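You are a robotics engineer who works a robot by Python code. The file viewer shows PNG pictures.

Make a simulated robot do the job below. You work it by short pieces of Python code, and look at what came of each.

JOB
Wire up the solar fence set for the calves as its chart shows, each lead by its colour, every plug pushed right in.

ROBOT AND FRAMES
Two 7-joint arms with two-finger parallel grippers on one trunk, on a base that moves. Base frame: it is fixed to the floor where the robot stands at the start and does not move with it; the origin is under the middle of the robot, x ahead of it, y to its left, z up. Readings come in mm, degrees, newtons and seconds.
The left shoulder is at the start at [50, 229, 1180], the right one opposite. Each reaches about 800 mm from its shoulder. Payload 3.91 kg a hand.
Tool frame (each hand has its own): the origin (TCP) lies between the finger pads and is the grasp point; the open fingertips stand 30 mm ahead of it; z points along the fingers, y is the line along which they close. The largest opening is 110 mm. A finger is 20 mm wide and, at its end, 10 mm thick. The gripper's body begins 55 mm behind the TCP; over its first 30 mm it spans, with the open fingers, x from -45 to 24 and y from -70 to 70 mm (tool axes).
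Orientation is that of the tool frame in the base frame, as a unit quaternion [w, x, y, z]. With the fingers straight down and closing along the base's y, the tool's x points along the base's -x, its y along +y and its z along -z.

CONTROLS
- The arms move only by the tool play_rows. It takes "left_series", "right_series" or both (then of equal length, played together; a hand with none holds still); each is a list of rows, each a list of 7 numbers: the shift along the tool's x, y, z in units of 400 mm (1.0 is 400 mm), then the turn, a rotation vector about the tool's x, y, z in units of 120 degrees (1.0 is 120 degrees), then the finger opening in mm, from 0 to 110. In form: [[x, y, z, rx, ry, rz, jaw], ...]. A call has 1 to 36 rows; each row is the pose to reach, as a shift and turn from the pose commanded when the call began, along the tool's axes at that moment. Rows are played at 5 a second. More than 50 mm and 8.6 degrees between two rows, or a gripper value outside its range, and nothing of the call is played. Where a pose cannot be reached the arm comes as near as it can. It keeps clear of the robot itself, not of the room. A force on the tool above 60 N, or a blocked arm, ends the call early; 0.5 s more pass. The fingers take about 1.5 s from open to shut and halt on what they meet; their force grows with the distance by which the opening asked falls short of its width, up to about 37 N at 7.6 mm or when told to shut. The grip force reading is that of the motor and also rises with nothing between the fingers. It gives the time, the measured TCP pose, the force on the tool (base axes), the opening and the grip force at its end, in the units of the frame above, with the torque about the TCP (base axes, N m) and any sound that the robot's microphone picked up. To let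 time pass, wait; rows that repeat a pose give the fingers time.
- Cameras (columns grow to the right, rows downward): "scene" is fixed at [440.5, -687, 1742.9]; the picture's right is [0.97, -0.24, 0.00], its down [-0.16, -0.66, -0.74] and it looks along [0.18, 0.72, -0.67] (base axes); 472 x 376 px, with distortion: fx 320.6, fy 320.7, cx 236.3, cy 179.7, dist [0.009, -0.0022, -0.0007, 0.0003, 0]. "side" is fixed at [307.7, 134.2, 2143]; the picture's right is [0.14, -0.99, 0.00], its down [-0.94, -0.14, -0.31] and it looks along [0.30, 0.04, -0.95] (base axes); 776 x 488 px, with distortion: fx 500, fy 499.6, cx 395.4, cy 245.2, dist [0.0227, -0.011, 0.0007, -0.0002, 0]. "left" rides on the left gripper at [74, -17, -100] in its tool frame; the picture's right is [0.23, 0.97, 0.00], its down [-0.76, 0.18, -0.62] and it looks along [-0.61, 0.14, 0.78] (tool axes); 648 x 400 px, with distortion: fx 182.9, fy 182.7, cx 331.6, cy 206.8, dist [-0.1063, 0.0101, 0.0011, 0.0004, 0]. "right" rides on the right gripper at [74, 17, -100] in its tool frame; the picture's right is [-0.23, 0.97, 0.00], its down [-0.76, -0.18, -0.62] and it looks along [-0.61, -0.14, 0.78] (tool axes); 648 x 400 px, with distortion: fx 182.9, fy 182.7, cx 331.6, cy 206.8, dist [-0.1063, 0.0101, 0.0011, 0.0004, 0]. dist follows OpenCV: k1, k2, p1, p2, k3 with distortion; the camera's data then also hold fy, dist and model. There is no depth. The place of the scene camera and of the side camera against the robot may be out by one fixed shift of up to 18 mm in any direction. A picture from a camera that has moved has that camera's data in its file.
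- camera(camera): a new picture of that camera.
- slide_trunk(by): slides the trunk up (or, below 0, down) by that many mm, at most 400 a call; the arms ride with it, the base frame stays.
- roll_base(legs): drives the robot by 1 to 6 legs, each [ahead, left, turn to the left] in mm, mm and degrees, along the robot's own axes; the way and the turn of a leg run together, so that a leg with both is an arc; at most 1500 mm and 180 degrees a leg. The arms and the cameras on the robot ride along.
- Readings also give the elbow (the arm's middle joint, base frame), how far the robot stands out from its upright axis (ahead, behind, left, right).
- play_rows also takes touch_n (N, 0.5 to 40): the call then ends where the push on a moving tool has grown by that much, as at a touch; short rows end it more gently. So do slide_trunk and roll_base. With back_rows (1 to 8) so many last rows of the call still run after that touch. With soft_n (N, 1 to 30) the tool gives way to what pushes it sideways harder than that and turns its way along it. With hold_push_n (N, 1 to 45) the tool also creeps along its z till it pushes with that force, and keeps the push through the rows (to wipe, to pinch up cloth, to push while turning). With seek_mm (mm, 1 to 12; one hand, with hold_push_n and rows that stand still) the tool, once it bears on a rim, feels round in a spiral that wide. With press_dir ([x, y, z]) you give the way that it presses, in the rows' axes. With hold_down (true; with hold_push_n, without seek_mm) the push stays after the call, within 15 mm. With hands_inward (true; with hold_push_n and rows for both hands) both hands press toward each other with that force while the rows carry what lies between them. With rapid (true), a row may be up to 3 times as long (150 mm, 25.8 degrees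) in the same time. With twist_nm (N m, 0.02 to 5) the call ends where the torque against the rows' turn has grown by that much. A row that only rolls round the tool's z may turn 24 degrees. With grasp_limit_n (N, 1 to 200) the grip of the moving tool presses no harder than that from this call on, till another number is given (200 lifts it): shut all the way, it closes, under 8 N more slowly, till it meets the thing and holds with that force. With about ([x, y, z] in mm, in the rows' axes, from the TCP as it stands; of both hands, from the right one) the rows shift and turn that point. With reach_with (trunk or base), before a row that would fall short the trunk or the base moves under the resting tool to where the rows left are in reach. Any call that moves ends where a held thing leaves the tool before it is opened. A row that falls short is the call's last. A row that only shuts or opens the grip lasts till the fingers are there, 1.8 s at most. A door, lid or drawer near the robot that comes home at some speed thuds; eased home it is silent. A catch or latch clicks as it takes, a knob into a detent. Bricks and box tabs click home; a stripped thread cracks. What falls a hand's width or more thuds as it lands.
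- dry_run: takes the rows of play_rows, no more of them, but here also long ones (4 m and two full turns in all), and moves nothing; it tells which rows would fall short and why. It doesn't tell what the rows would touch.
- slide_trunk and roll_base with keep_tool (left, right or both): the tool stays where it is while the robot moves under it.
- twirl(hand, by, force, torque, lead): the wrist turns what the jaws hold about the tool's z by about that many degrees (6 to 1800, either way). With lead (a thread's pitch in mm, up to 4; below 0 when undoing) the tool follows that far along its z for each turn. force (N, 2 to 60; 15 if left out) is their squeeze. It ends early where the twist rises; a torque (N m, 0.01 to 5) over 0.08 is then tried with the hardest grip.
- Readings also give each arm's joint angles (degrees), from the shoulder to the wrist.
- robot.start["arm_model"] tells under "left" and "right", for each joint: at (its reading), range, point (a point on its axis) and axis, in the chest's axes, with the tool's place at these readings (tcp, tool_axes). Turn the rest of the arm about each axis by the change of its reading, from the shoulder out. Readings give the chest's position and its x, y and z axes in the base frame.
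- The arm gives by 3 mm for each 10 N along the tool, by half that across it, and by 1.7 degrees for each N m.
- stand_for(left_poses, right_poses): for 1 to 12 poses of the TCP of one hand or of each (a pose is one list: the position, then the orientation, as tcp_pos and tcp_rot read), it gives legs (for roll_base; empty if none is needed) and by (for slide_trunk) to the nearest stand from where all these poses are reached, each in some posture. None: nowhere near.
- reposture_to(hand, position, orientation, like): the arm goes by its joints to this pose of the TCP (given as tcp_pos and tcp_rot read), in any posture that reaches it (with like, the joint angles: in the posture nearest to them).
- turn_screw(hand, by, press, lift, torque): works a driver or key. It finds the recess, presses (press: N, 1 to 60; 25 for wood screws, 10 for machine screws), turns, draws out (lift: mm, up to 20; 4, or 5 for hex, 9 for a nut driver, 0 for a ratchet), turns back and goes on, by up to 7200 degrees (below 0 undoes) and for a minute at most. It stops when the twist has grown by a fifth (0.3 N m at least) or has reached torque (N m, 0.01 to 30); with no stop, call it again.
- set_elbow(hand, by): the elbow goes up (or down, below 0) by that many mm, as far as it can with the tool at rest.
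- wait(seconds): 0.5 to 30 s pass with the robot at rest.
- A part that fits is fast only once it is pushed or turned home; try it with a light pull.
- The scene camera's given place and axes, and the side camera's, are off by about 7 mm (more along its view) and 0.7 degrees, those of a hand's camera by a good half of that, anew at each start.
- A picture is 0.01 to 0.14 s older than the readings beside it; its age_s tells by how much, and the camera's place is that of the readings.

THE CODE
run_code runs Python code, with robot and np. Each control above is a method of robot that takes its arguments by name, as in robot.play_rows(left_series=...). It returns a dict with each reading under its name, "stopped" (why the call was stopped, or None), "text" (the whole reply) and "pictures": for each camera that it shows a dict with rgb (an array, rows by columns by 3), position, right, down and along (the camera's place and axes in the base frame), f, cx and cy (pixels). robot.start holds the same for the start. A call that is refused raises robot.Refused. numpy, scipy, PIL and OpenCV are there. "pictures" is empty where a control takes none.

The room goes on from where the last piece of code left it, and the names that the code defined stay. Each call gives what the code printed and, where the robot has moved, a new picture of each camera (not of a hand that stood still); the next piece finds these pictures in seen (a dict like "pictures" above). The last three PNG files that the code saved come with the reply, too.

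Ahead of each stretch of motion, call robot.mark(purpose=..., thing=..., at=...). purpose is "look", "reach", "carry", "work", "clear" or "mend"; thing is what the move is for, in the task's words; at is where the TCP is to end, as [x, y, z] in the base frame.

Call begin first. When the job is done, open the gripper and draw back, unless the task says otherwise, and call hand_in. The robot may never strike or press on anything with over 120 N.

Request:
begin()

```text
The code runs in /workdir/runs/start0.
time: 0.0
left_tcp_pos: [344.8, 71.8, 1231.3]
left_tcp_rot: [0.0, -0.002, 1.0, -0.001]
left_ft_force: [-0.3, -0.1, 0.5]
left_wrist_torque: [-0.01, -0.03, 0.02]
left_finger_gap: 109.9
left_grip_force: 0.1
left_joint angles: [114.3, 25.9, -72.0, 102.9, 119.7, -111.0, 86.2]
left_elbow: [310.2, 346.0, 1304.0]
right_tcp_pos: [291.1, -199.8, 1247.3]
right_tcp_rot: [0.0, 0.0, 1.0, 0.0]
right_ft_force: [0.8, 1.1, 0.3]
right_wrist_torque: [-0.01, -0.01, 0.0]
right_finger_gap: 109.9
right_grip_force: 0.0
right_joint angles: [-7.3, 137.5, 46.3, 116.9, -33.7, 91.3, -128.6]
right_elbow: [92.9, -430.0, 1414.4]
trunk travel left (down, up): [-400.0, 103.0]
robot x, y, heading: [0.1, -0.2, -0.0]
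stands out: [390.0, 295.0, 411.0, 499.0]
chest position: [0.2, 0.0, 1181.0]
chest axes: [[1.0, 0.0, 0.0], [0.0, 1.0, 0.0], [0.0, 0.0, 1.0]]
at 0 s; pictures: scene, right, left, side
```

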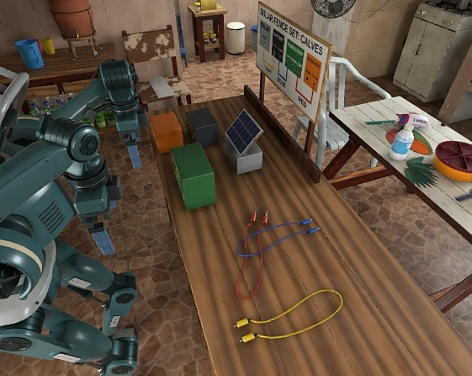

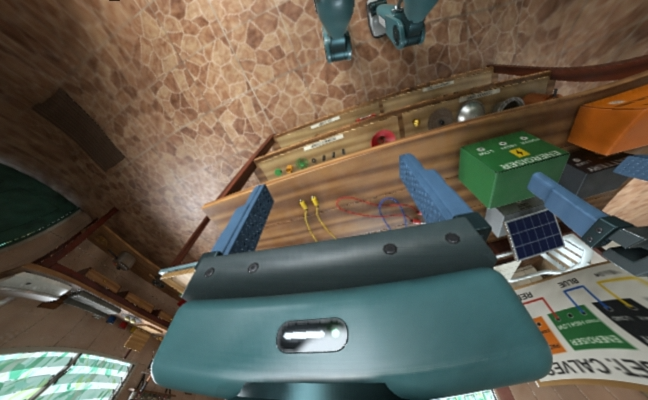

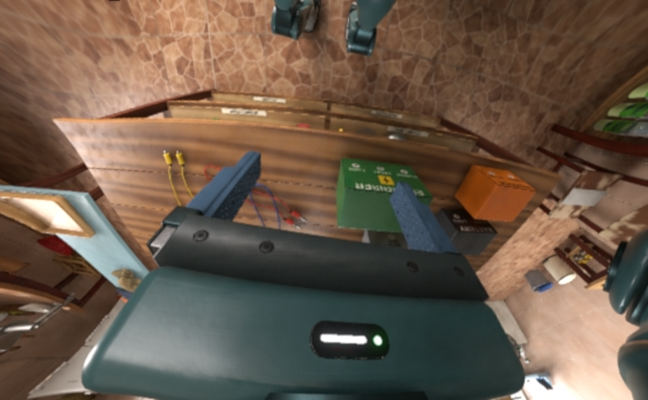

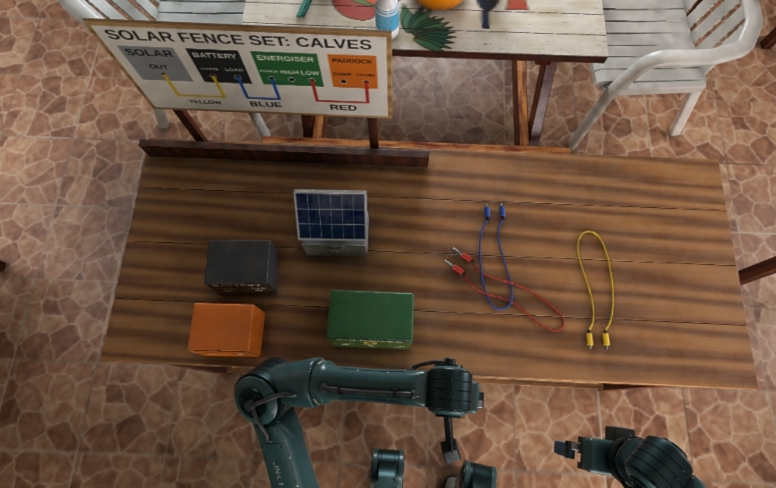

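```python
import numpy as np, cv2
from PIL import Image
S=robot.start
print(S.keys())
for k,v in S['pictures'].items():
    print(k,{a:(b if a!='rgb' else b.shape) for a,b in v.items()})
print(S['arm_model'])
print(S['text'])
def crop(p,x0,y0,x1,y1,s,name):
    im=Image.fromarray(p['rgb'] if isinstance(p,dict) else p).crop((x0,y0,x1,y1))
    im=im.resize((int((x1-x0)*s),int((y1-y0)*s)),Image.BICUBIC); im.save(name)
P=S['pictures']
crop(P['side'],80,10,400,130,4,'a.png')
crop(P['side'],170,170,440,370,5,'b.png')
crop(P['side'],420,180,640,370,5,'c.png')
```

```text
dict_keys(['stopped', 'text', 'time', 'left_tcp_pos', 'left_tcp_rot', 'left_ft_force', 'left_wrist_torque', 'left_finger_gap', 'left_grip_force', 'left_joint angles', 'left_elbow', 'right_tcp_pos', 'right_tcp_rot', 'right_ft_force', 'right_wrist_torque', 'right_finger_gap', 'right_grip_force', 'right_joint angles', 'right_elbow', 'trunk travel left (down, up)', 'robot x, y, heading', 'stands out', 'chest position', 'chest axes', 'pictures', 'arm_model'])
scene {'position': array([ 440.5, -687. , 1742.9]), 'right': array([ 0.9705, -0.2409,  0.    ]), 'down': array([-0.1626, -0.6551, -0.7379]), 'along': array([ 0.1778,  0.7161, -0.6749]), 'f': 320.6, 'cx': 236.3, 'cy': 179.7, 'fy': 320.7, 'dist': array([ 0.009 , -0.0022, -0.0007,  0.0003,  0.    ]), 'model': 'radial', 'age_s': 0.103, 'rgb': (376, 472, 3)}
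right {'position': array([ 216.2, -183.4, 1347.5]), 'right': array([2.271e-01, 9.738e-01, 5.000e-04]), 'down': array([ 0.7613, -0.1779,  0.6235]), 'along': array([ 0.6073, -0.1412, -0.7818]), 'f': 182.9, 'cx': 331.6, 'cy': 206.8, 'fy': 182.7, 'dist': array([-0.1063,  0.0101,  0.0011,  0.0004,  0.    ]), 'model': 'radial', 'age_s': 0.038, 'rgb': (400, 648, 3)}
left {'position': array([ 271.2,   54.7, 1331.4]), 'right': array([-2.281e-01,  9.737e-01, -7.000e-04]), 'down': array([0.7613, 0.1789, 0.6232]), 'along': array([ 0.6069,  0.1415, -0.7821]), 'f': 182.9, 'cx': 331.6, 'cy': 206.8, 'fy': 182.7, 'dist': array([-0.1063,  0.0101,  0.0011,  0.0004,  0.    ]), 'model': 'radial', 'age_s': 0.046, 'rgb': (400, 648, 3)}
side {'position': array([ 307.7,  134.2, 2143. ]), 'right': array([ 0.1437, -0.9896,  0.    ]), 'down': array([-0.9419, -0.1368, -0.3068]), 'along': array([ 0.3036,  0.0441, -0.9518]), 'f': 500.0, 'cx': 395.4, 'cy': 245.2, 'fy': 499.6, 'dist': array([ 0.0227, -0.011 ,  0.0007, -0.0002,  0.    ]), 'model': 'radial', 'age_s': 0.067, 'rgb': (488, 776, 3)}
{'left': {'at': [114.31, 25.91, -72.03, 102.87, 119.65, -110.95, 86.24], 'range': [[-66.0, 170.0], [-23.0, 147.0], [-147.0, 147.0], [2.0, 144.0], [-164.0, 164.0], [-115.0, 115.0], [-172.0, 172.0]], 'point': [[50.0, 164.6, 0.0], [50.0, 229.0, 0.0], [126.2, 269.6, 34.4], [309.2, 347.3, 123.8], [332.3, 262.6, 167.5], [345.1, 72.6, 240.6], [345.1, 72.6, 185.6]], 'axis': [[0.0, -1.0, 0.0], [-0.4116, 0.0, 0.9114], [-0.8198, -0.4369, -0.3703], [0.5144, -0.2775, -0.8114], [-0.0629, 0.9314, -0.3585], [-0.9977, -0.0673, 0.0002], [0.0001, 0.001, 1.0]], 'slides': [False, False, False, False, False, False, False], 'tcp': [345.1, 72.4, 50.6], 'tool_axes': [[-1.0, -0.0017, 0.0001], [-0.0017, 1.0, -0.001], [-0.0001, -0.001, -1.0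]]}, 'right': {'at': [-7.32, 137.54, 46.32, 116.85, -33.7, 91.27, -128.6], 'range': [[-66.0, 170.0], [-23.0, 147.0], [-147.0, 147.0], [2.0, 144.0], [-164.0, 164.0], [-115.0, 115.0], [-172.0, 172.0]], 'point': [[50.0, -164.6, 0.0], [50.0, -229.0, 0.0], [58.7, -291.8, 68.1], [94.1, -427.6, 234.8], [162.4, -359.8, 253.6], [289.8, -200.5, 258.3], [289.8, -200.5, 203.3]], 'axis': [[0.0, -1.0, 0.0], [-0.9918, 0.0, 0.1275], [0.094, -0.675, 0.7318], [-0.658, 0.5095, 0.5545], [0.6241, 0.781, 0.023], [-0.7812, 0.6243, -0.0003], [0.0007, 0.0005, -1.0]], 'slides': [False, False, False, False, False, False, False], 'tcp': [289.9, -200.4, 68.3], 'tool_axes': [[-1.0, 0.0005, -0.0007], [0.0005, 1.0, 0.0005], [0.0007, 0.0005, -1.0]]}}
time: 0.0
left_tcp_pos: [344.8, 71.8, 1231.3]
left_tcp_rot: [0.0, -0.002, 1.0, -0.001]
left_ft_force: [-0.3, -0.1, 0.5]
left_wrist_torque: [-0.01, -0.03, 0.02]
left_finger_gap: 109.9
left_grip_force: 0.1
left_joint angles: [114.3, 25.9, -72.0, 102.9, 119.7, -111.0, 86.2]
left_elbow: [310.2, 346.0, 1304.0]
right_tcp_pos: [291.1, -199.8, 1247.3]
right_tcp_rot: [0.0, 0.0, 1.0, 0.0]
right_ft_force: [0.8, 1.1, 0.3]
right_wrist_torque: [-0.01, -0.01, 0.0]
right_finger_gap: 109.9
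right_grip_force: 0.0
right_joint angles: [-7.3, 137.5, 46.3, 116.9, -33.7, 91.3, -128.6]
right_elbow: [92.9, -430.0, 1414.4]
trunk travel left (down, up): [-400.0, 103.0]
robot x, y, heading: [0.1, -0.2, -0.0]
stands out: [390.0, 295.0, 411.0, 499.0]
chest position: [0.2, 0.0, 1181.0]
chest axes: [[1.0, 0.0, 0.0], [0.0, 1.0, 0.0], [0.0, 0.0, 1.0]]
at 0 s; pictures: a.png, b.png, c.png
```

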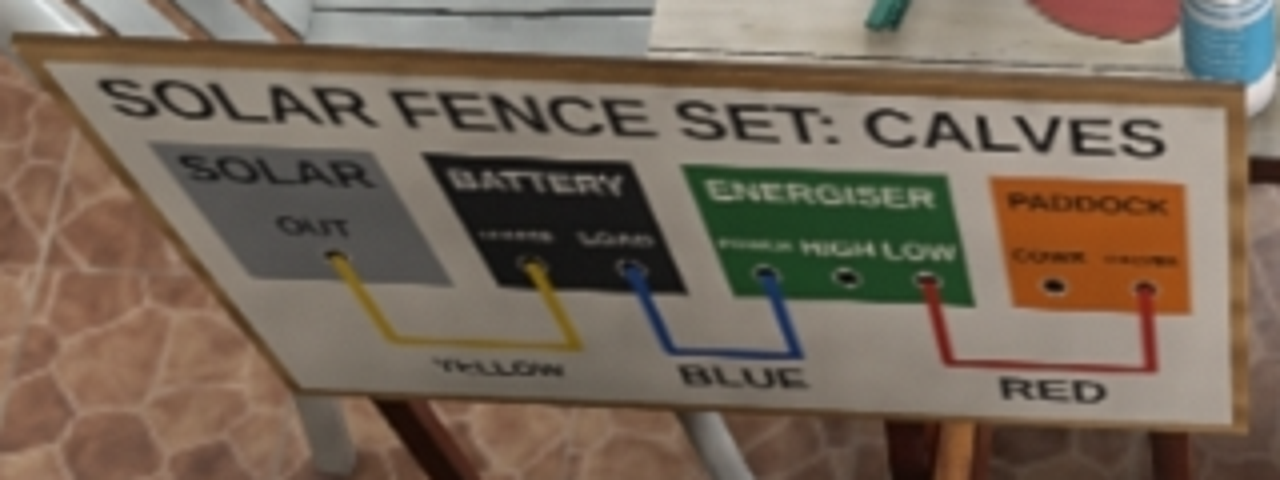

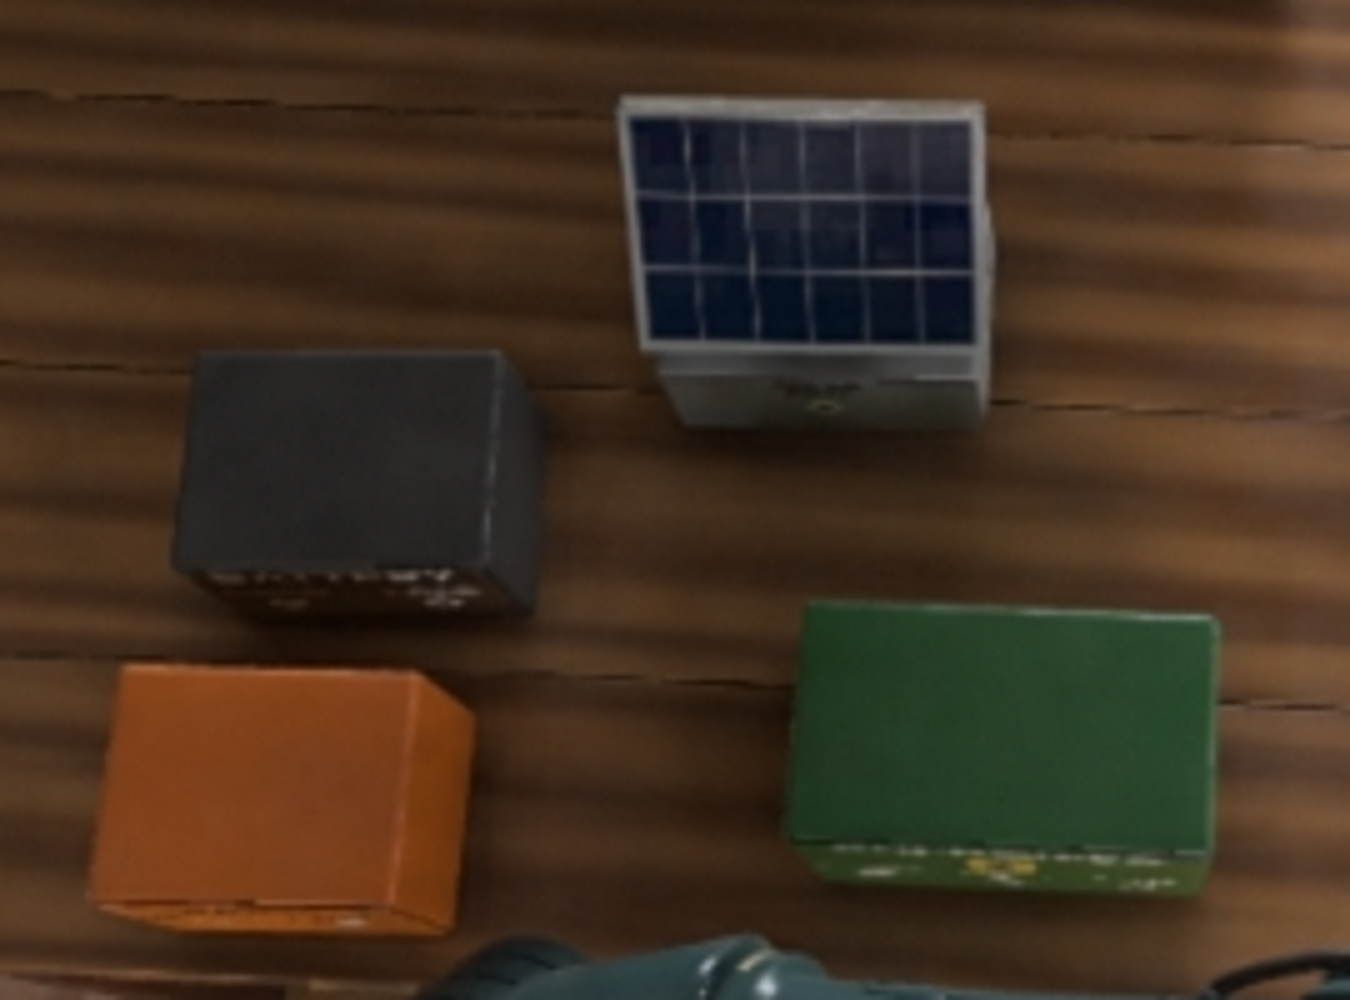

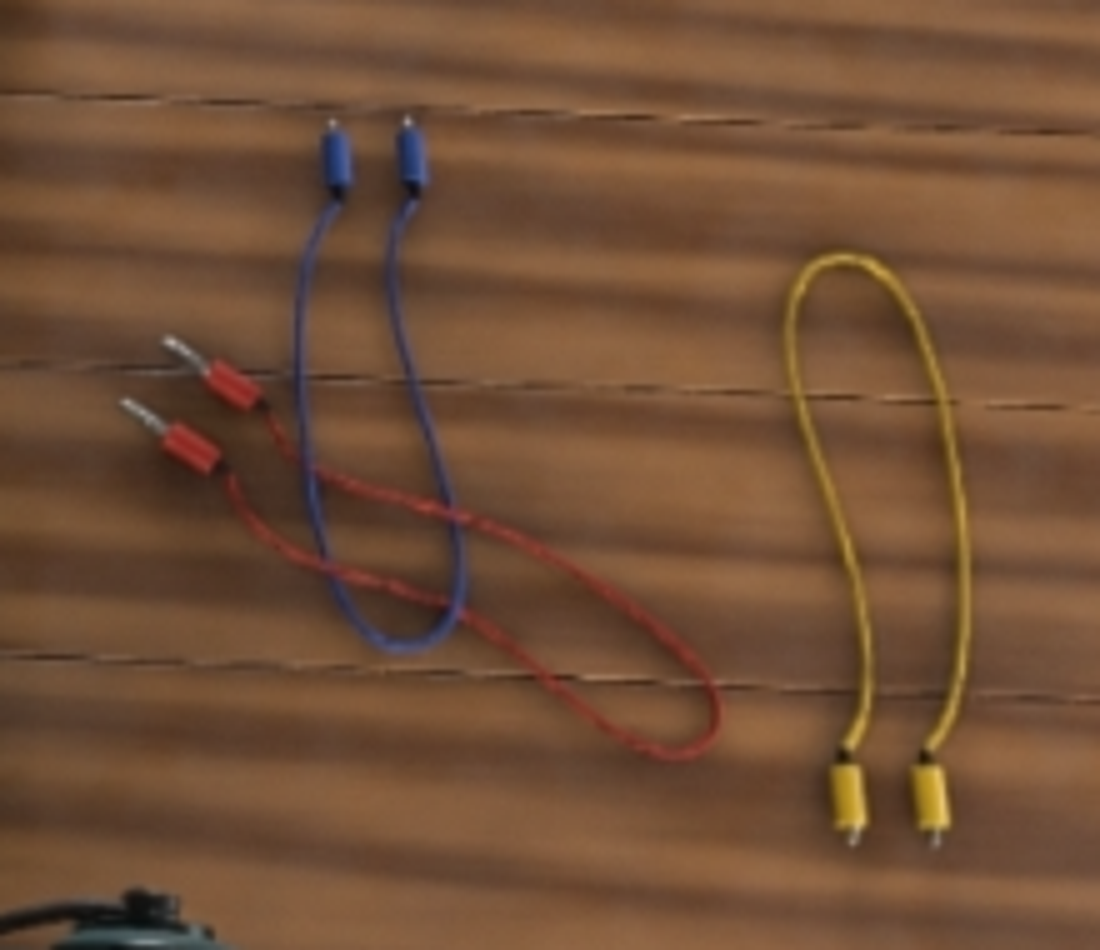

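```python
crop(P['scene'],130,85,340,360,4,'a.png')
im=np.ascontiguousarray(P['left']['rgb'][::-1,::-1])
crop(P['left'],320,130,560,270,6,'b.png')
crop(P['right'],440,70,648,280,6,'c.png')
for n in 'bc':
    pass
```

```text
at 0 s; pictures: a.png, b.png, c.png
```

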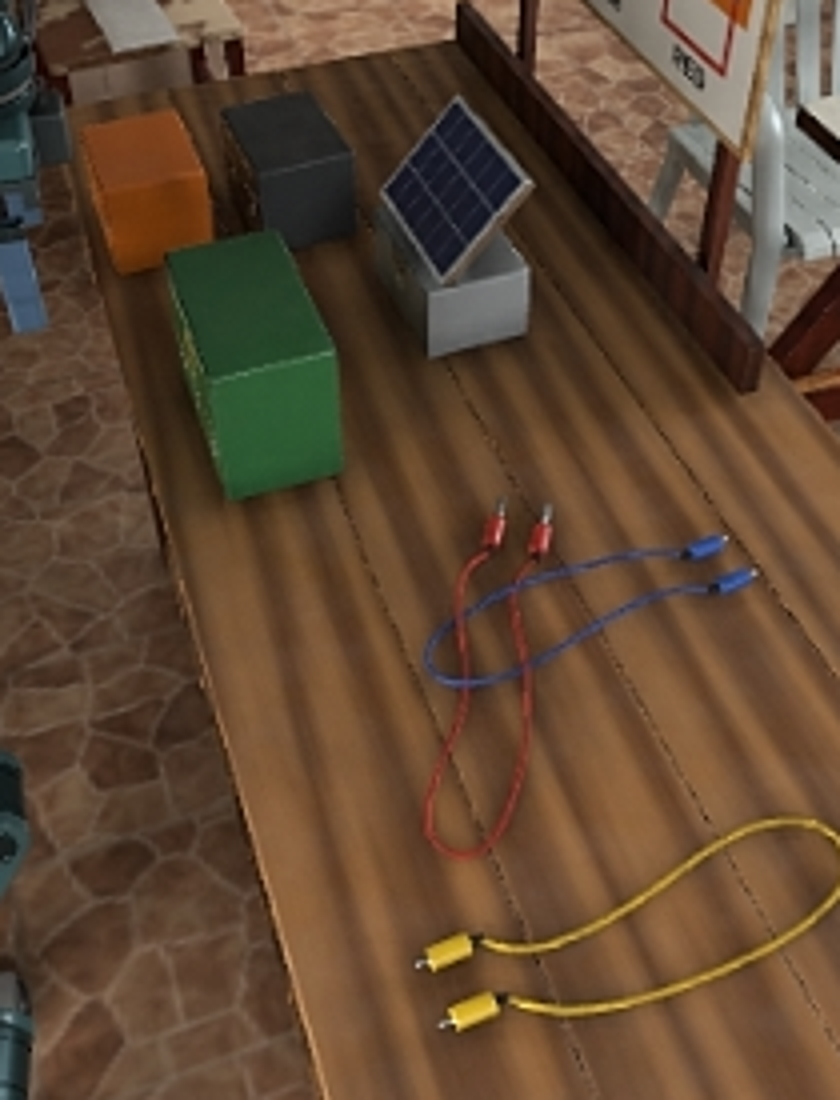

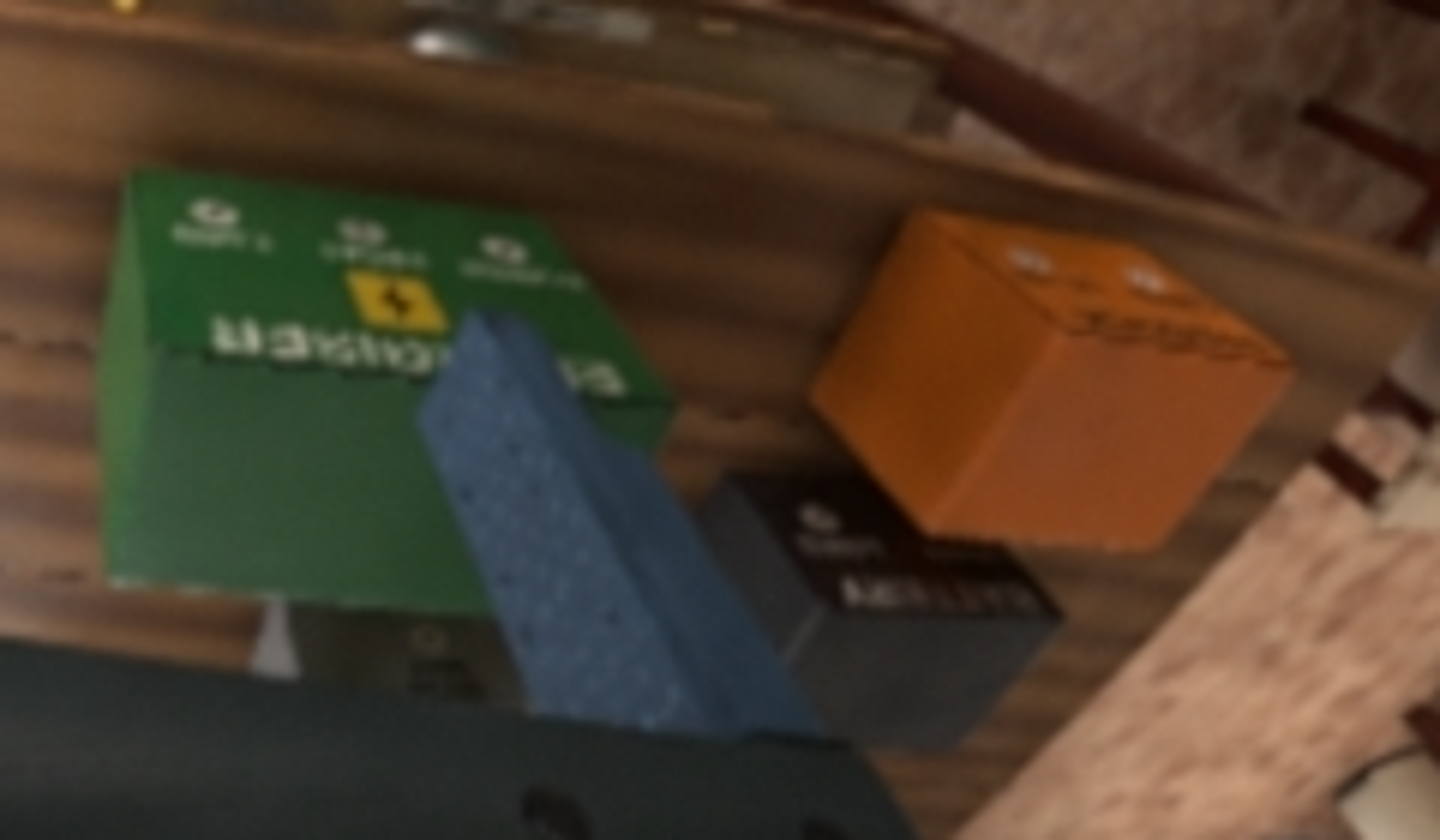

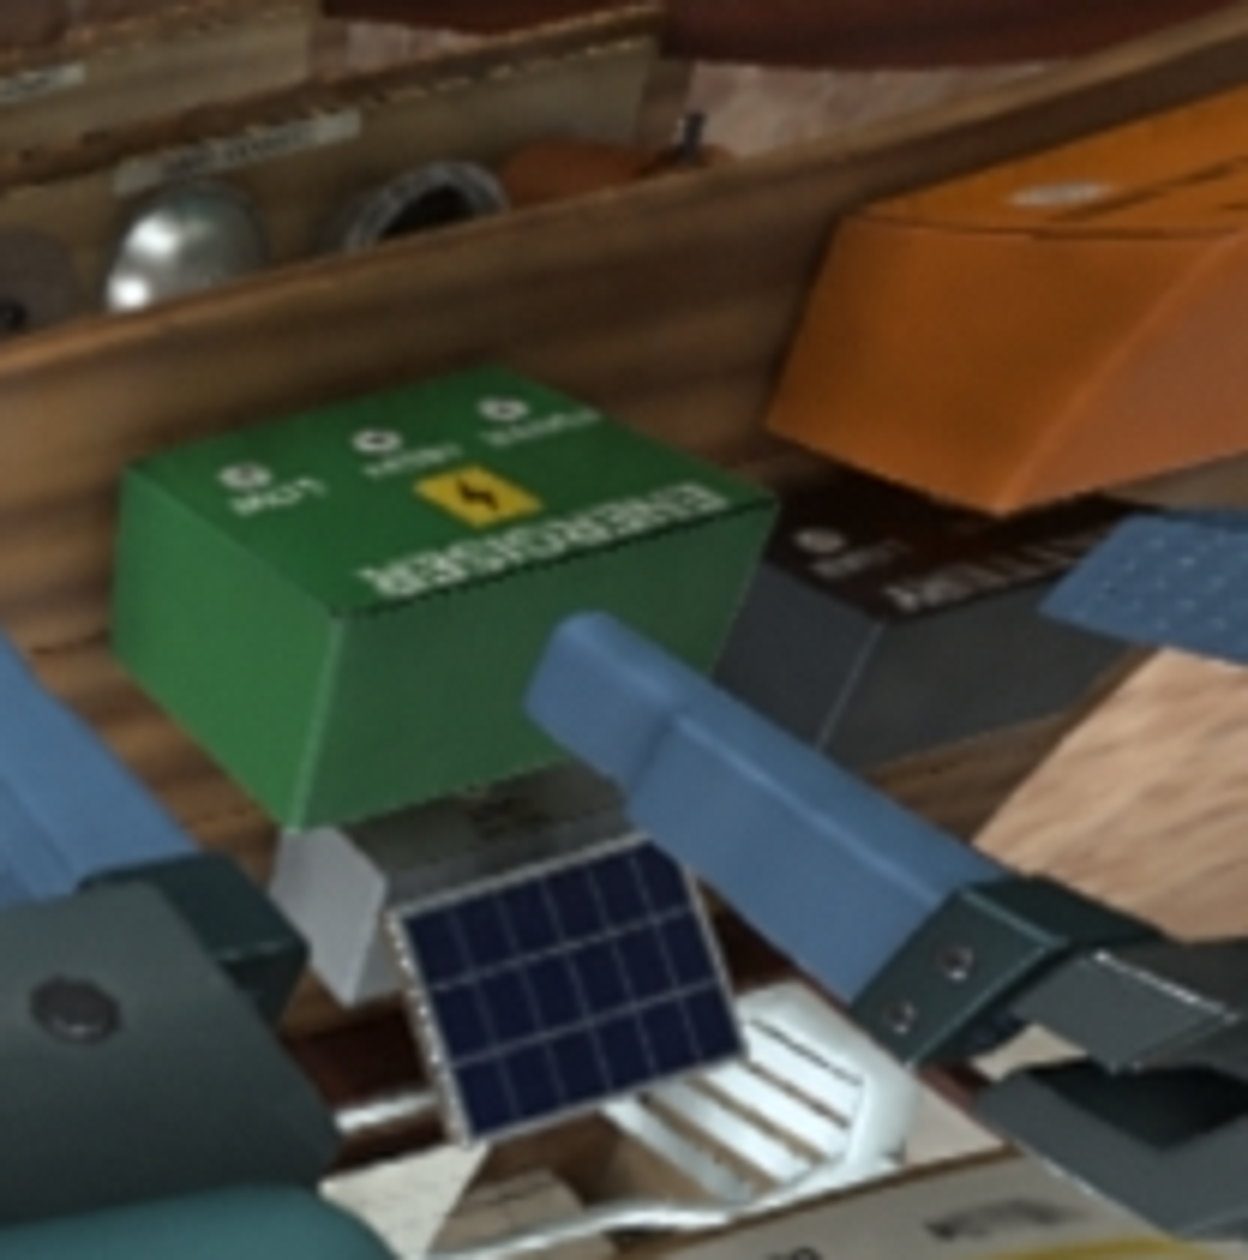

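```python
from scipy.spatial.transform import Rotation as Rot
from scipy.optimize import least_squares
np.set_printoptions(precision=1,suppress=True,linewidth=150)
def Kof(p): return np.array([[p['f'],0,p['cx']],[0,p['fy'],p['cy']],[0,0,1.]])
def Rof(p): return np.array([p['right'],p['down'],p['along']])
def ray(p,uv):
    n=cv2.undistortPointsIter(np.array([[uv]],float),Kof(p),np.array(p['dist'],float),None,None,(3,100,1e-9))[0,0]
    d=Rof(p).T@np.array([n[0],n[1],1.]); return np.array(p['position'],float),d/np.linalg.norm(d)
def proj(p,X):
    X=np.atleast_2d(np.array(X,float)); c=(Rof(p)@(X-p['position']).T).T
    x=c[:,0]/c[:,2];y=c[:,1]/c[:,2];k1,k2,p1,p2,k3=p['dist'];r2=x*x+y*y
    f=1+k1*r2+k2*r2*r2
    return np.c_[p['f']*(x*f+2*p1*x*y+p2*(r2+2*x*x))+p['cx'],p['fy']*(y*f+p1*(r2+2*y*y)+2*p2*x*y)+p['cy']]
def tri(*obs):
    A=np.zeros((3,3));b=np.zeros(3);rs=[ray(p,uv) for p,uv in obs]
    for o,d in rs:
        M=np.eye(3)-np.outer(d,d);A+=M;b+=M@o
    X=np.linalg.solve(A,b)
    return X,np.array([np.linalg.norm(np.cross(X-o,d)) for o,d in rs])
def onz(p,uv,z):
    o,d=ray(p,uv);return o+d*(z-o[2])/d[2]
def cp(x0,y0,s): return lambda u,v:(x0+u/s-.5,y0+v/s-.5)
sb=cp(170,170,5);sc=cp(420,180,5);sa=cp(130,85,4);lb=cp(320,130,6);rc=cp(440,70,6)
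OBS={
'gTBL':dict(side=sb(806,602),scene=sa(277,231),right=None),
'gTBR':dict(side=sb(1220,617),scene=sa(335,350),left=lb(108,584),right=rc(292,828)),
'gTFR':dict(side=sb(1211,850),scene=sa(209,379),left=lb(150,348),right=rc(336,614)),
'gTFL':dict(side=sb(787,840),scene=sa(166,254),left=lb(676,402),right=rc(777,500)),
'gBFR':dict(side=sb(1200,897),scene=sa(228,500),left=lb(133,170),right=rc(126,468)),
'gBFL':dict(side=sb(822,882),left=lb(540,214),right=rc(490,364)),
'gBBR':dict(scene=sa(343,472),right=rc(110,645)),
'oTBL':dict(side=sb(122,665),scene=sa(176,110),left=lb(1150,550)),
'oTBR':dict(side=sb(417,672),scene=sa(205,170),left=lb(930,535),right=rc(1003,515)),
'oTFR':dict(side=sb(388,903),scene=sa(100,190),left=lb(1062,332)),
'oTFL':dict(side=sb(90,902),scene=sa(82,128),left=lb(1293,368)),
'oBFR':dict(side=sb(452,932),scene=sa(119,274),left=lb(918,210),right=rc(846,215)),
'oBBR':dict(side=sb(475,715),left=lb(810,398),right=rc(768,430)),
'bTBL':dict(side=sb(197,352),scene=sa(307,92)),
'bTBR':dict(side=sb(500,350),scene=sa(354,152)),
'bTFR':dict(side=sb(484,567),scene=sa(260,172),left=lb(828,612),right=rc(882,622)),
'bTFL':dict(side=sb(172,568),scene=sa(221,110),left=lb(1064,618)),
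'bBFR':dict(side=sb(533,612),left=lb(728,476)),
'bBBR':dict(side=sb(547,410),scene=sa(354,235)),
'sTFR':dict(side=sb(980,380),scene=sa(427,290),right=rc(386,885)),
'sBFR':dict(side=sb(980,430),scene=sa(429,358)),
'pTL':dict(side=sb(620,98),scene=sa(458,96),right=rc(748,1055)),
'pTR':dict(side=sb(983,104),scene=sa(533,181),right=rc(462,1146)),
'pBR':dict(side=sb(978,352),scene=sa(443,283),right=rc(388,915)),
'pBL':dict(side=sb(643,350),scene=sa(381,192)),
'OUT':dict(side=sb(823,405),left=lb(428,637)),
'LOAD':dict(side=sb(446,600),left=lb(818,517),right=rc(820,541)),
'LOW':dict(side=sb(1145,884),left=lb(214,212),right=rc(245,476)),
'HIGH':dict(left=lb(361,232),right=rc(377,440)),
'POWER':dict(side=sb(878,872),left=lb(504,249),right=rc(503,409)),
'CALVES':dict(side=sb(350,921),left=lb(1030,261),right=rc(1062,193)),
'r1':dict(side=sc(191,448),scene=sa(494,531)),
'r2':dict(side=sc(233,386),scene=sa(540,538)),
'b1':dict(side=sc(337,157),scene=sa(706,547)),
'b2':dict(side=sc(412,156),scene=sa(734,582)),
'y1':dict(side=sc(849,796),scene=sa(448,951)),
'y2':dict(side=sc(931,797),scene=sa(474,1010)),
}
X0={}
for k,o in OBS.items():
    X,e=tri(*[(P[c],uv) for c,uv in o.items() if uv]);X0[k]=X;print(k,X,e)
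```

```text
gTBL [ 540.   317.4 1021.8] [2.3 2.3]
gTBR [ 559.4  132.8 1025.9] [4.7 3.8 4.8 3.6]
gTFR [ 453.3  120.9 1025.8] [2.4 1.2 2.9 1.1]
gTFL [ 433.1  306.5 1025.3] [3.4 3.9 3.4 1.7]
gBFR [452.8 121.  881.2] [5.7 4.1 3.9 3. ]
gBFL [430.  306.2 881.9] [2.3 2.4 3.1]
gBBR [564.9 143.6 862.7] [0.9 0.9]
oTBL [470.8 634.6 985.2] [1.  3.9 4.3]
oTBR [487.8 497.5 988. ] [2.3 3.6 5.2 1.4]
oTFR [380.3 484.5 987.6] [0.3 1.6 1.5]
oTFL [364.1 619.3 985.4] [2.  3.9 3.4]
oBFR [380.4 483.6 880.4] [2.5 3.7 4.9 2.6]
oBBR [485.6 494.3 886.1] [1.4 2.8 2.9]
bTBL [626.1 641.1 980.2] [0.6 0.6]
bTBR [649.8 494.2 984.2] [2. 2.]
bTFR [542.3 479.9 986.1] [3.6 4.5 6.8 3. ]
bTFL [520.4 623.9 984.6] [1.7 4.2 4.4]
bBFR [537.8 474.3 896.1] [0.9 0.9]
bBBR [649.2 496.1 873.9] [1.5 1.5]
sTFR [673.5 262.2 967.1] [2.1 2.5 0.7]
sBFR [676.2 267.4 873.6] [3.3 3.3]
pTL [ 752.3  441.8 1067.3] [2.  1.5 2.8]
pTR [ 777.   274.6 1066.3] [3.4 4.9 4.6]
pBR [688.5 264.2 972.6] [4.4 3.9 1.6]
pBL [664.2 428.2 972.9] [2.9 2.9]
OUT [658.3 343.4 927.9] [0.9 0.9]
LOAD [533.4 511.2 923.3] [0.7 2.9 2.3]
LOW [444.5 149.1 929.4] [2.5 3.8 1.5]
HIGH [444.1 218.7 916.9] [0.5 0.5]
POWER [433.3 275.  924.5] [1.3 2.1 1.9]
CALVES [375.6 521.  920.4] [1.6 2.4 2.9]
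r1 [673.3  22.2 880.4] [4.2 4.2]
r2 [709.9   3.9 881.3] [4.2 4.2]
b1 [847.8 -39.3 879.5] [4.2 4.2]
b2 [855.7 -79.9 877.8] [4.8 4.8]
y1 [ 542.  -322.8  874.9] [3.4 3.4]
y2 [ 548.3 -363.6  874. ] [4. 4.]
at 0 s; pictures: none, as the robot has not moved
```

```python
def adj(p,d):
    q=dict(p);R=Rot.from_rotvec(np.radians(d[3:6])).as_matrix()
    q['position']=np.array(p['position'])+d[:3]
    for k in('right','down','along'): q[k]=R@p[k]
    return q
cams=['side','scene','left','right']
def boxpt(b,zt,code):
    x,y,a,w,dp,h=b;a=np.radians(a);n=np.array([np.cos(a),np.sin(a),0]);l=np.array([-np.sin(a),np.cos(a),0])
    return np.array([x,y,zt])+(np.array([0,0,h]) if code[0]=='T' else 0)+(n*dp if code[1]=='B' else 0)+l*w/2*(1 if code[2]=='L' else -1)
def facept(b,zt,v,h):
    x,y,a=b[:3];a=np.radians(a);return np.array([x-np.sin(a)*v,y+np.cos(a)*v,zt+h])
socks={'OUT':'s','LOAD':'b','LOW':'g','HIGH':'g','POWER':'g','CALVES':'o'}
free=['pTL','pTR','pBR','pBL'];pl=['r1','r2','b1','b2','y1','y2']
OBS['sTFL']=dict(side=sb(658,372));OBS['sBFL']=dict(side=sb(685,425));OBS['sTBR']=dict(scene=sa(529,266));OBS['sBBR']=dict(scene=sa(528,335))
def unpack(x):
    C={c:adj(P[c],x[6*i:6*i+6]) for i,c in enumerate(cams)};zt=x[24]
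    B={k:x[25+6*i:31+6*i] for i,k in enumerate('gobs')};i=49;X={}
    for k in OBS:
        if k[0] in 'gobs' and len(k)==4: X[k]=boxpt(B[k[0]],zt,k[1:])
    for k,b in socks.items(): X[k]=facept(B[b],zt,x[i],x[i+1]);i+=2
    for k in free: X[k]=x[i:i+3];i+=3
    for k in pl: X[k]=np.r_[x[i:i+2],zt+8];i+=2
    return C,zt,B,X
def res(x):
    C,zt,B,X=unpack(x);r=[]
    for k,o in OBS.items():
        for c,uv in o.items():
            if uv: r+=list((proj(C[c],X[k])[0]-uv)/0.6)
    for i,c in enumerate(cams):
        s=(7,.5) if i<2 else (2.5,.3)
        r+=list(x[6*i:6*i+3]/s[0])+list(x[6*i+3:6*i+6]/s[1])
    return np.array(r)
x0=np.r_[np.zeros(24),875,443,213,7,187,107,150,372,552,7,136,107,110,531,552,8,145,107,110,662,345,8,160,107,92,0,48,-35,48,-62,48,0,48,62,48,-35,48,np.concatenate([X0[k] for k in free]),np.concatenate([X0[k][:2] for k in pl])]
sol=least_squares(res,x0,loss='soft_l1');C,zt,B,X=unpack(sol.x)
print(np.sqrt(np.mean(sol.fun**2)),zt);print(sol.x[:24].reshape(4,6));print(B);print(sol.x[49:61].reshape(6,2))
for k in list(socks)+pl+free:print(k,X[k])
for k,uv in dict(tFL=(103,360),tFR=(757,386),tBR=(720,157),tBL=(146,152)).items():print(k,onz(C['side'],uv,zt))
for k,a in dict(r1=[(122,400),(165,432),(217,463),(228,470)],r2=[(165,340),(208,372),(258,400),(268,408)],b1=[(333,118),(335,130),(339,186),(340,200)],b2=[(407,116),(410,128),(414,184),(415,198)],y1=[(854,848),(851,828),(847,765),(845,750)],y2=[(936,849),(934,829),(928,766),(926,751)]).items():
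    q=np.array([onz(C['side'],sc(*u),zt+8) for u in a]);d=q[0]-q[3];print(k,np.linalg.norm(np.diff(q,axis=0),axis=1),np.degrees(np.arctan2(d[1],d[0])))
crop(P['side'],435,195,520,285,12,'a.png');crop(P['side'],575,315,625,360,16,'b.png');crop(P['left'],150,140,320,240,7,'c.png')
```

```text
0.6815608291209587 876.8104489704581
[[-3.4 11.5  1.5 -0.4 -0.4  0.2]
 [-0.2  6.6 -9.4  0.3 -0.1  0. ]
 [ 1.4  0.7 -1.6 -0.2  0.1 -0.3]
 [-0.8 -3.5  2.9 -0.1 -0.2  0.1]]
{'g': array([445.2, 216.3,   6.4, 187.5, 107.8, 147.2]), 'o': array([375. , 555.5,   7.5, 135.7, 108.1, 107.8]), 'b': array([534.2, 555.8,   9. , 146.2, 108.1, 106.3]), 's': array([668.5, 347.7,   7.4, 158.5, 108. ,  87.8])}
[[  1.9  38.8]
 [-37.5  39. ]
 [-62.5  40. ]
 [  1.   40. ]
 [ 63.4  40.6]
 [-29.6  38.1]]
OUT [668.3 349.6 915.6]
LOAD [540.1 518.7 915.8]
LOW [452.2 154.2 916.8]
HIGH [445.1 217.3 916.8]
POWER [438.1 279.4 917.4]
CALVES [378.8 526.1 914.9]
r1 [676.   26.5 884.8]
r2 [712.8   8.6 884.8]
b1 [850.1 -34.2 884.8]
b2 [857.3 -74.8 884.8]
y1 [ 545.4 -318.   884.8]
y2 [ 551.6 -358.5  884.8]
pTL [ 756.2  447.3 1067.5]
pTR [ 780.3  278.8 1067.4]
pBR [691.9 269.1 971.7]
pBL [666.3 433.5 973.6]
tFL [318.3 863.4 876.8]
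tFR [ 493.9 -725.7  876.8]
tBR [1116.6 -671.1  876.8]
tBL [887.6 932.9 876.8]
r1 [28.1 31.4  6.7] 63.42186245126314
r2 [28.3 29.9  6.7] 63.109227428555485
b1 [ 7.1 32.8  8.1] 9.737864973646532
b2 [ 7.2 32.8  8.1] 9.851272558150017
y1 [ 9.8 31.2  7.5] -173.36481155179018
y2 [ 9.8 31.2  7.5] -173.37088694191942
at 0 s; pictures: a.png, b.png, c.png
```

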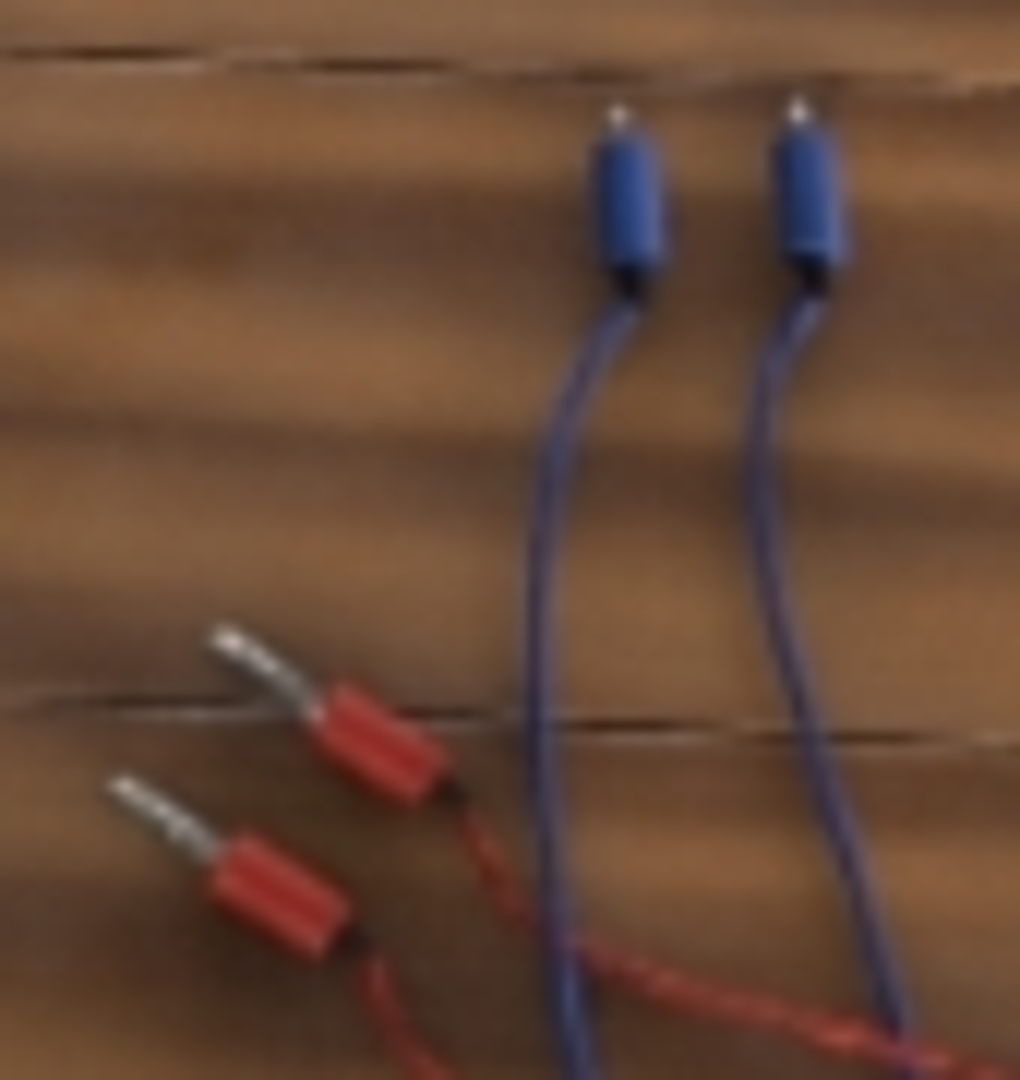

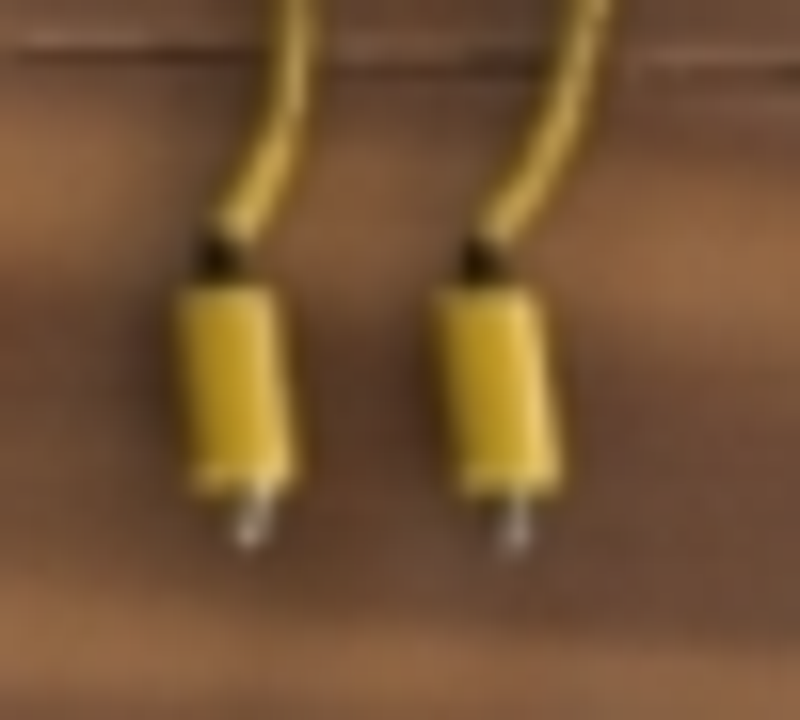

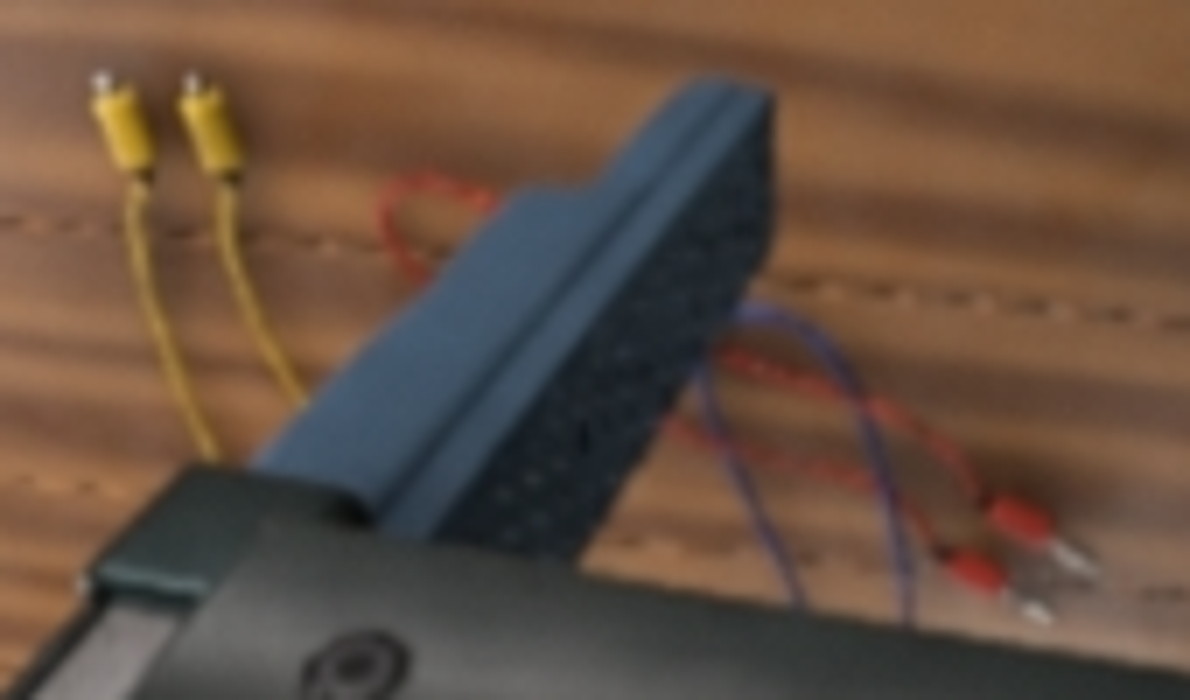

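```python
crop(P['scene'],0,40,240,376,3.4,'a.png');crop(P['side'],200,340,776,488,2.6,'b.png');crop(P['left'],130,0,560,180,3.4,'c.png')
```

```text
at 0 s; pictures: a.png, b.png, c.png
```

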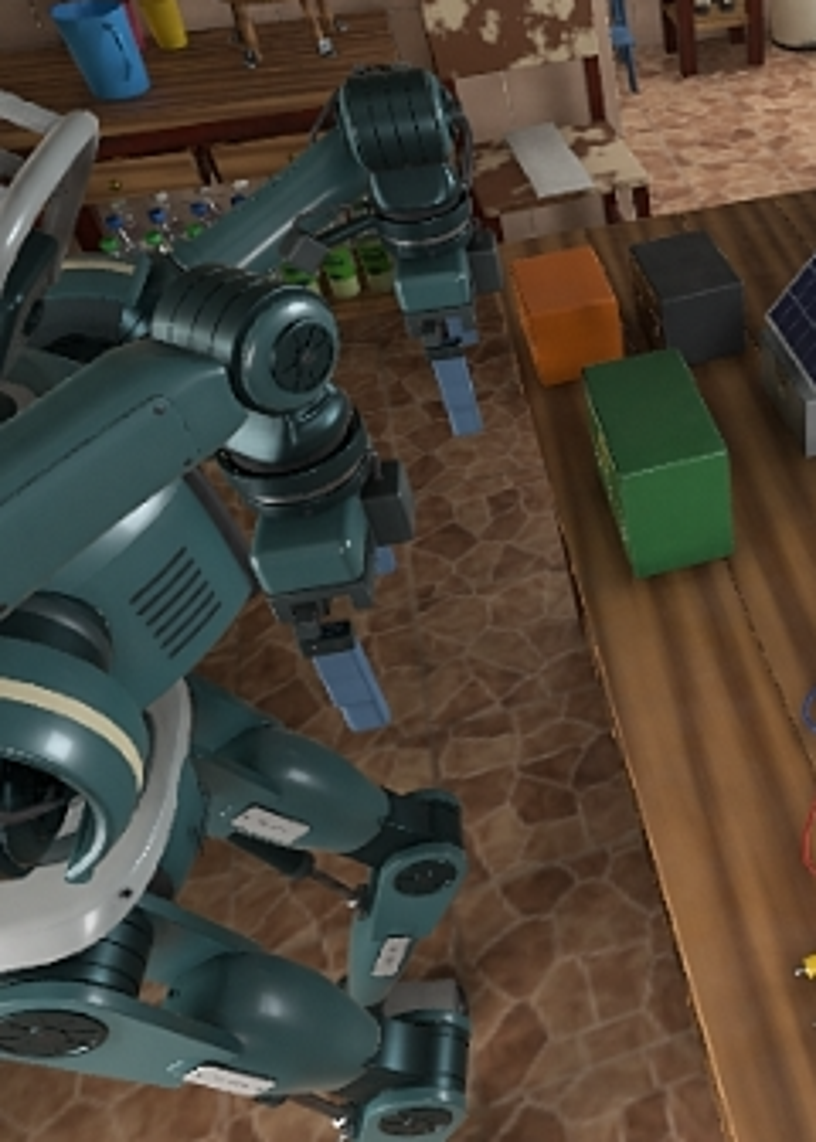

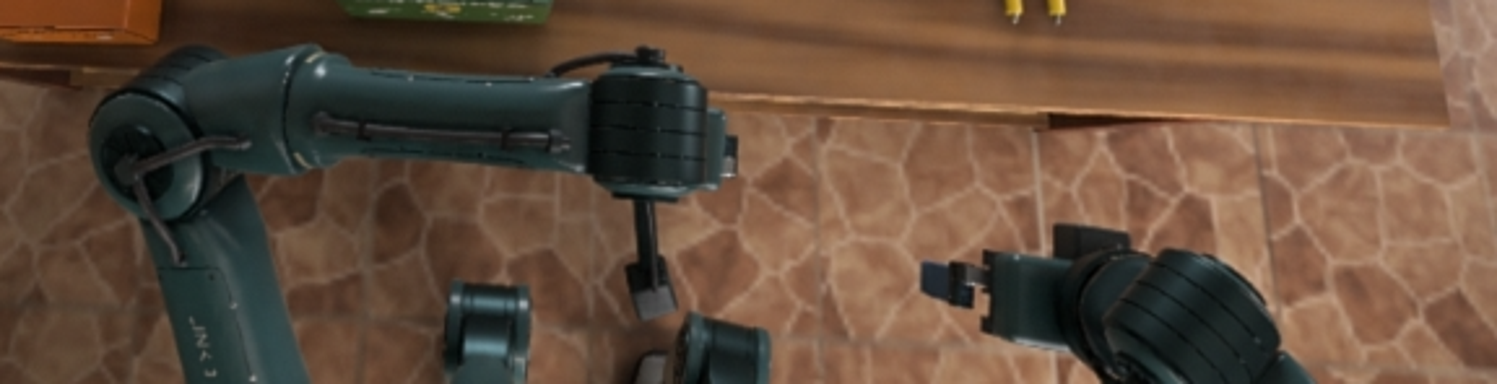

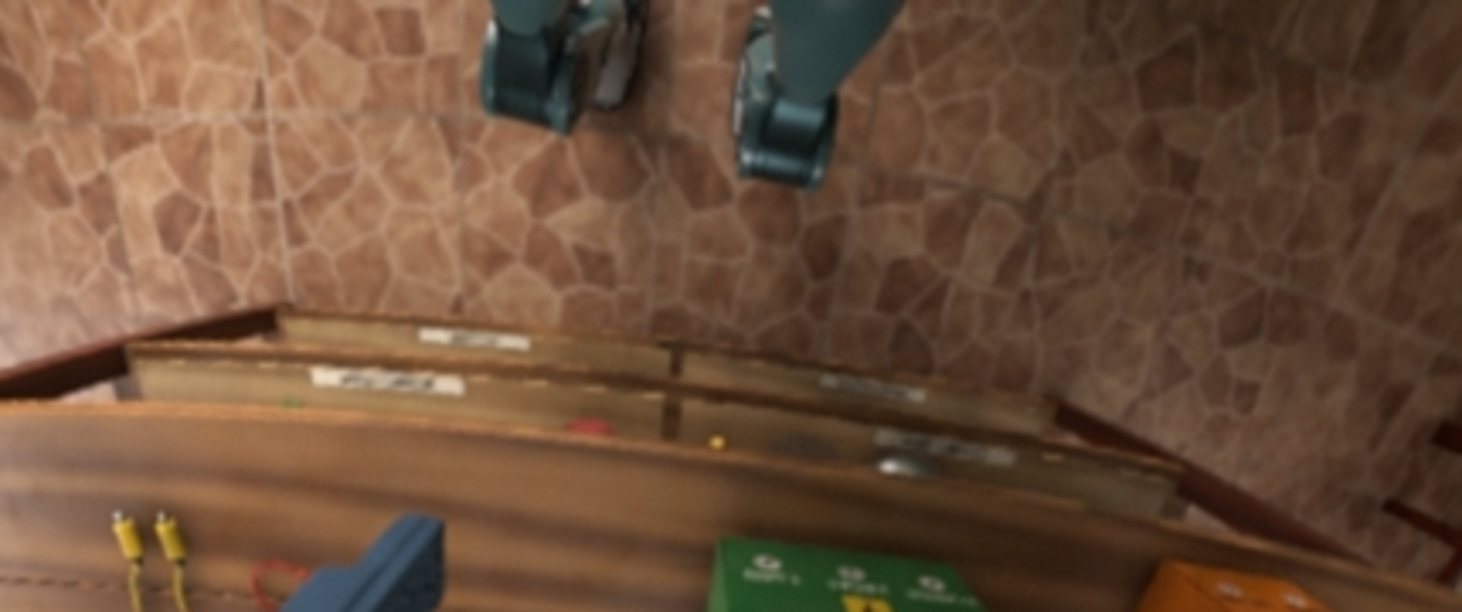

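```python
s2=cp(200,340,2.6);l2=cp(130,0,3.4);c2=cp(0,40,3.4)
print('Lknee',tri((C['side'],s2(490,283)),(C['left'],l2(780,183)),(C['scene'],c2(462,820))))
print('Rknee',tri((C['side'],s2(728,320)),(C['left'],l2(525,122)),(C['scene'],c2(467,1050))))
r0=cp(0,0,1)
print('shelf1',tri((C['left'],l2(672,395)),(C['right'],(404,113))))
print('shelf2',tri((C['left'],l2(677,345)),(C['right'],(400,103))))
AM=S['arm_model']
def fk(h,q,full=False):
    m=AM[h];R=np.eye(3);t=np.zeros(3);pts=[];axs=[]
    for i in range(7):
        a=np.array(m['axis'][i]);a=a/np.linalg.norm(a);p=np.array(m['point'][i])
        pts.append(R@p+t);axs.append(R@a)
        Ri=Rot.from_rotvec(a*np.radians(q[i]-m['at'][i])).as_matrix()
        t=R@(p-Ri@p)+t;R=R@Ri
    T=R@np.array(m['tcp'])+t;A=R@np.array(m['tool_axes']).T
    return (T,A,np.array(pts),np.array(axs)) if full else (T,A)
for h in('left','right'):
    T,A,pts,axs=fk(h,AM[h]['at'],True);print(h,T,np.linalg.norm(pts[3]-pts[1]),np.linalg.norm(pts[5]-pts[3]))
    for q4 in(2,20,40): 
        q=list(AM[h]['at']);q[3]=q4;pts=fk(h,q,True)[2];print(q4,np.linalg.norm(pts[5]-pts[1]))
import inspect
print([a for a in dir(robot) if a[0]!='_'])
crop(P['right'],240,40,600,190,4,'a.png')
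```

```text
Lknee (array([192.2, 139.4, 476.4]), array([0.9, 3.6, 2.7]))
Rknee (array([ 193.7, -144.6,  476.1]), array([1.3, 3.9, 2.8]))
shelf1 (array([427.4,  70.7, 546.5]), array([1.4, 1.4]))
shelf2 (array([382.2,  63. , 526.6]), array([5.8, 5.8]))
left [345.1  72.4  50.6] 310.6541002465604 300.65119324559487
2 610.6000608865824
20 607.6760842722954
40 586.8984987088925
right [ 289.9 -200.4   68.3] 310.6731562269261 300.70774848679906
2 610.6769669694824
20 607.748144437129
40 586.9630633745567
['Refused', 'start']
at 0 s; pictures: a.png
```

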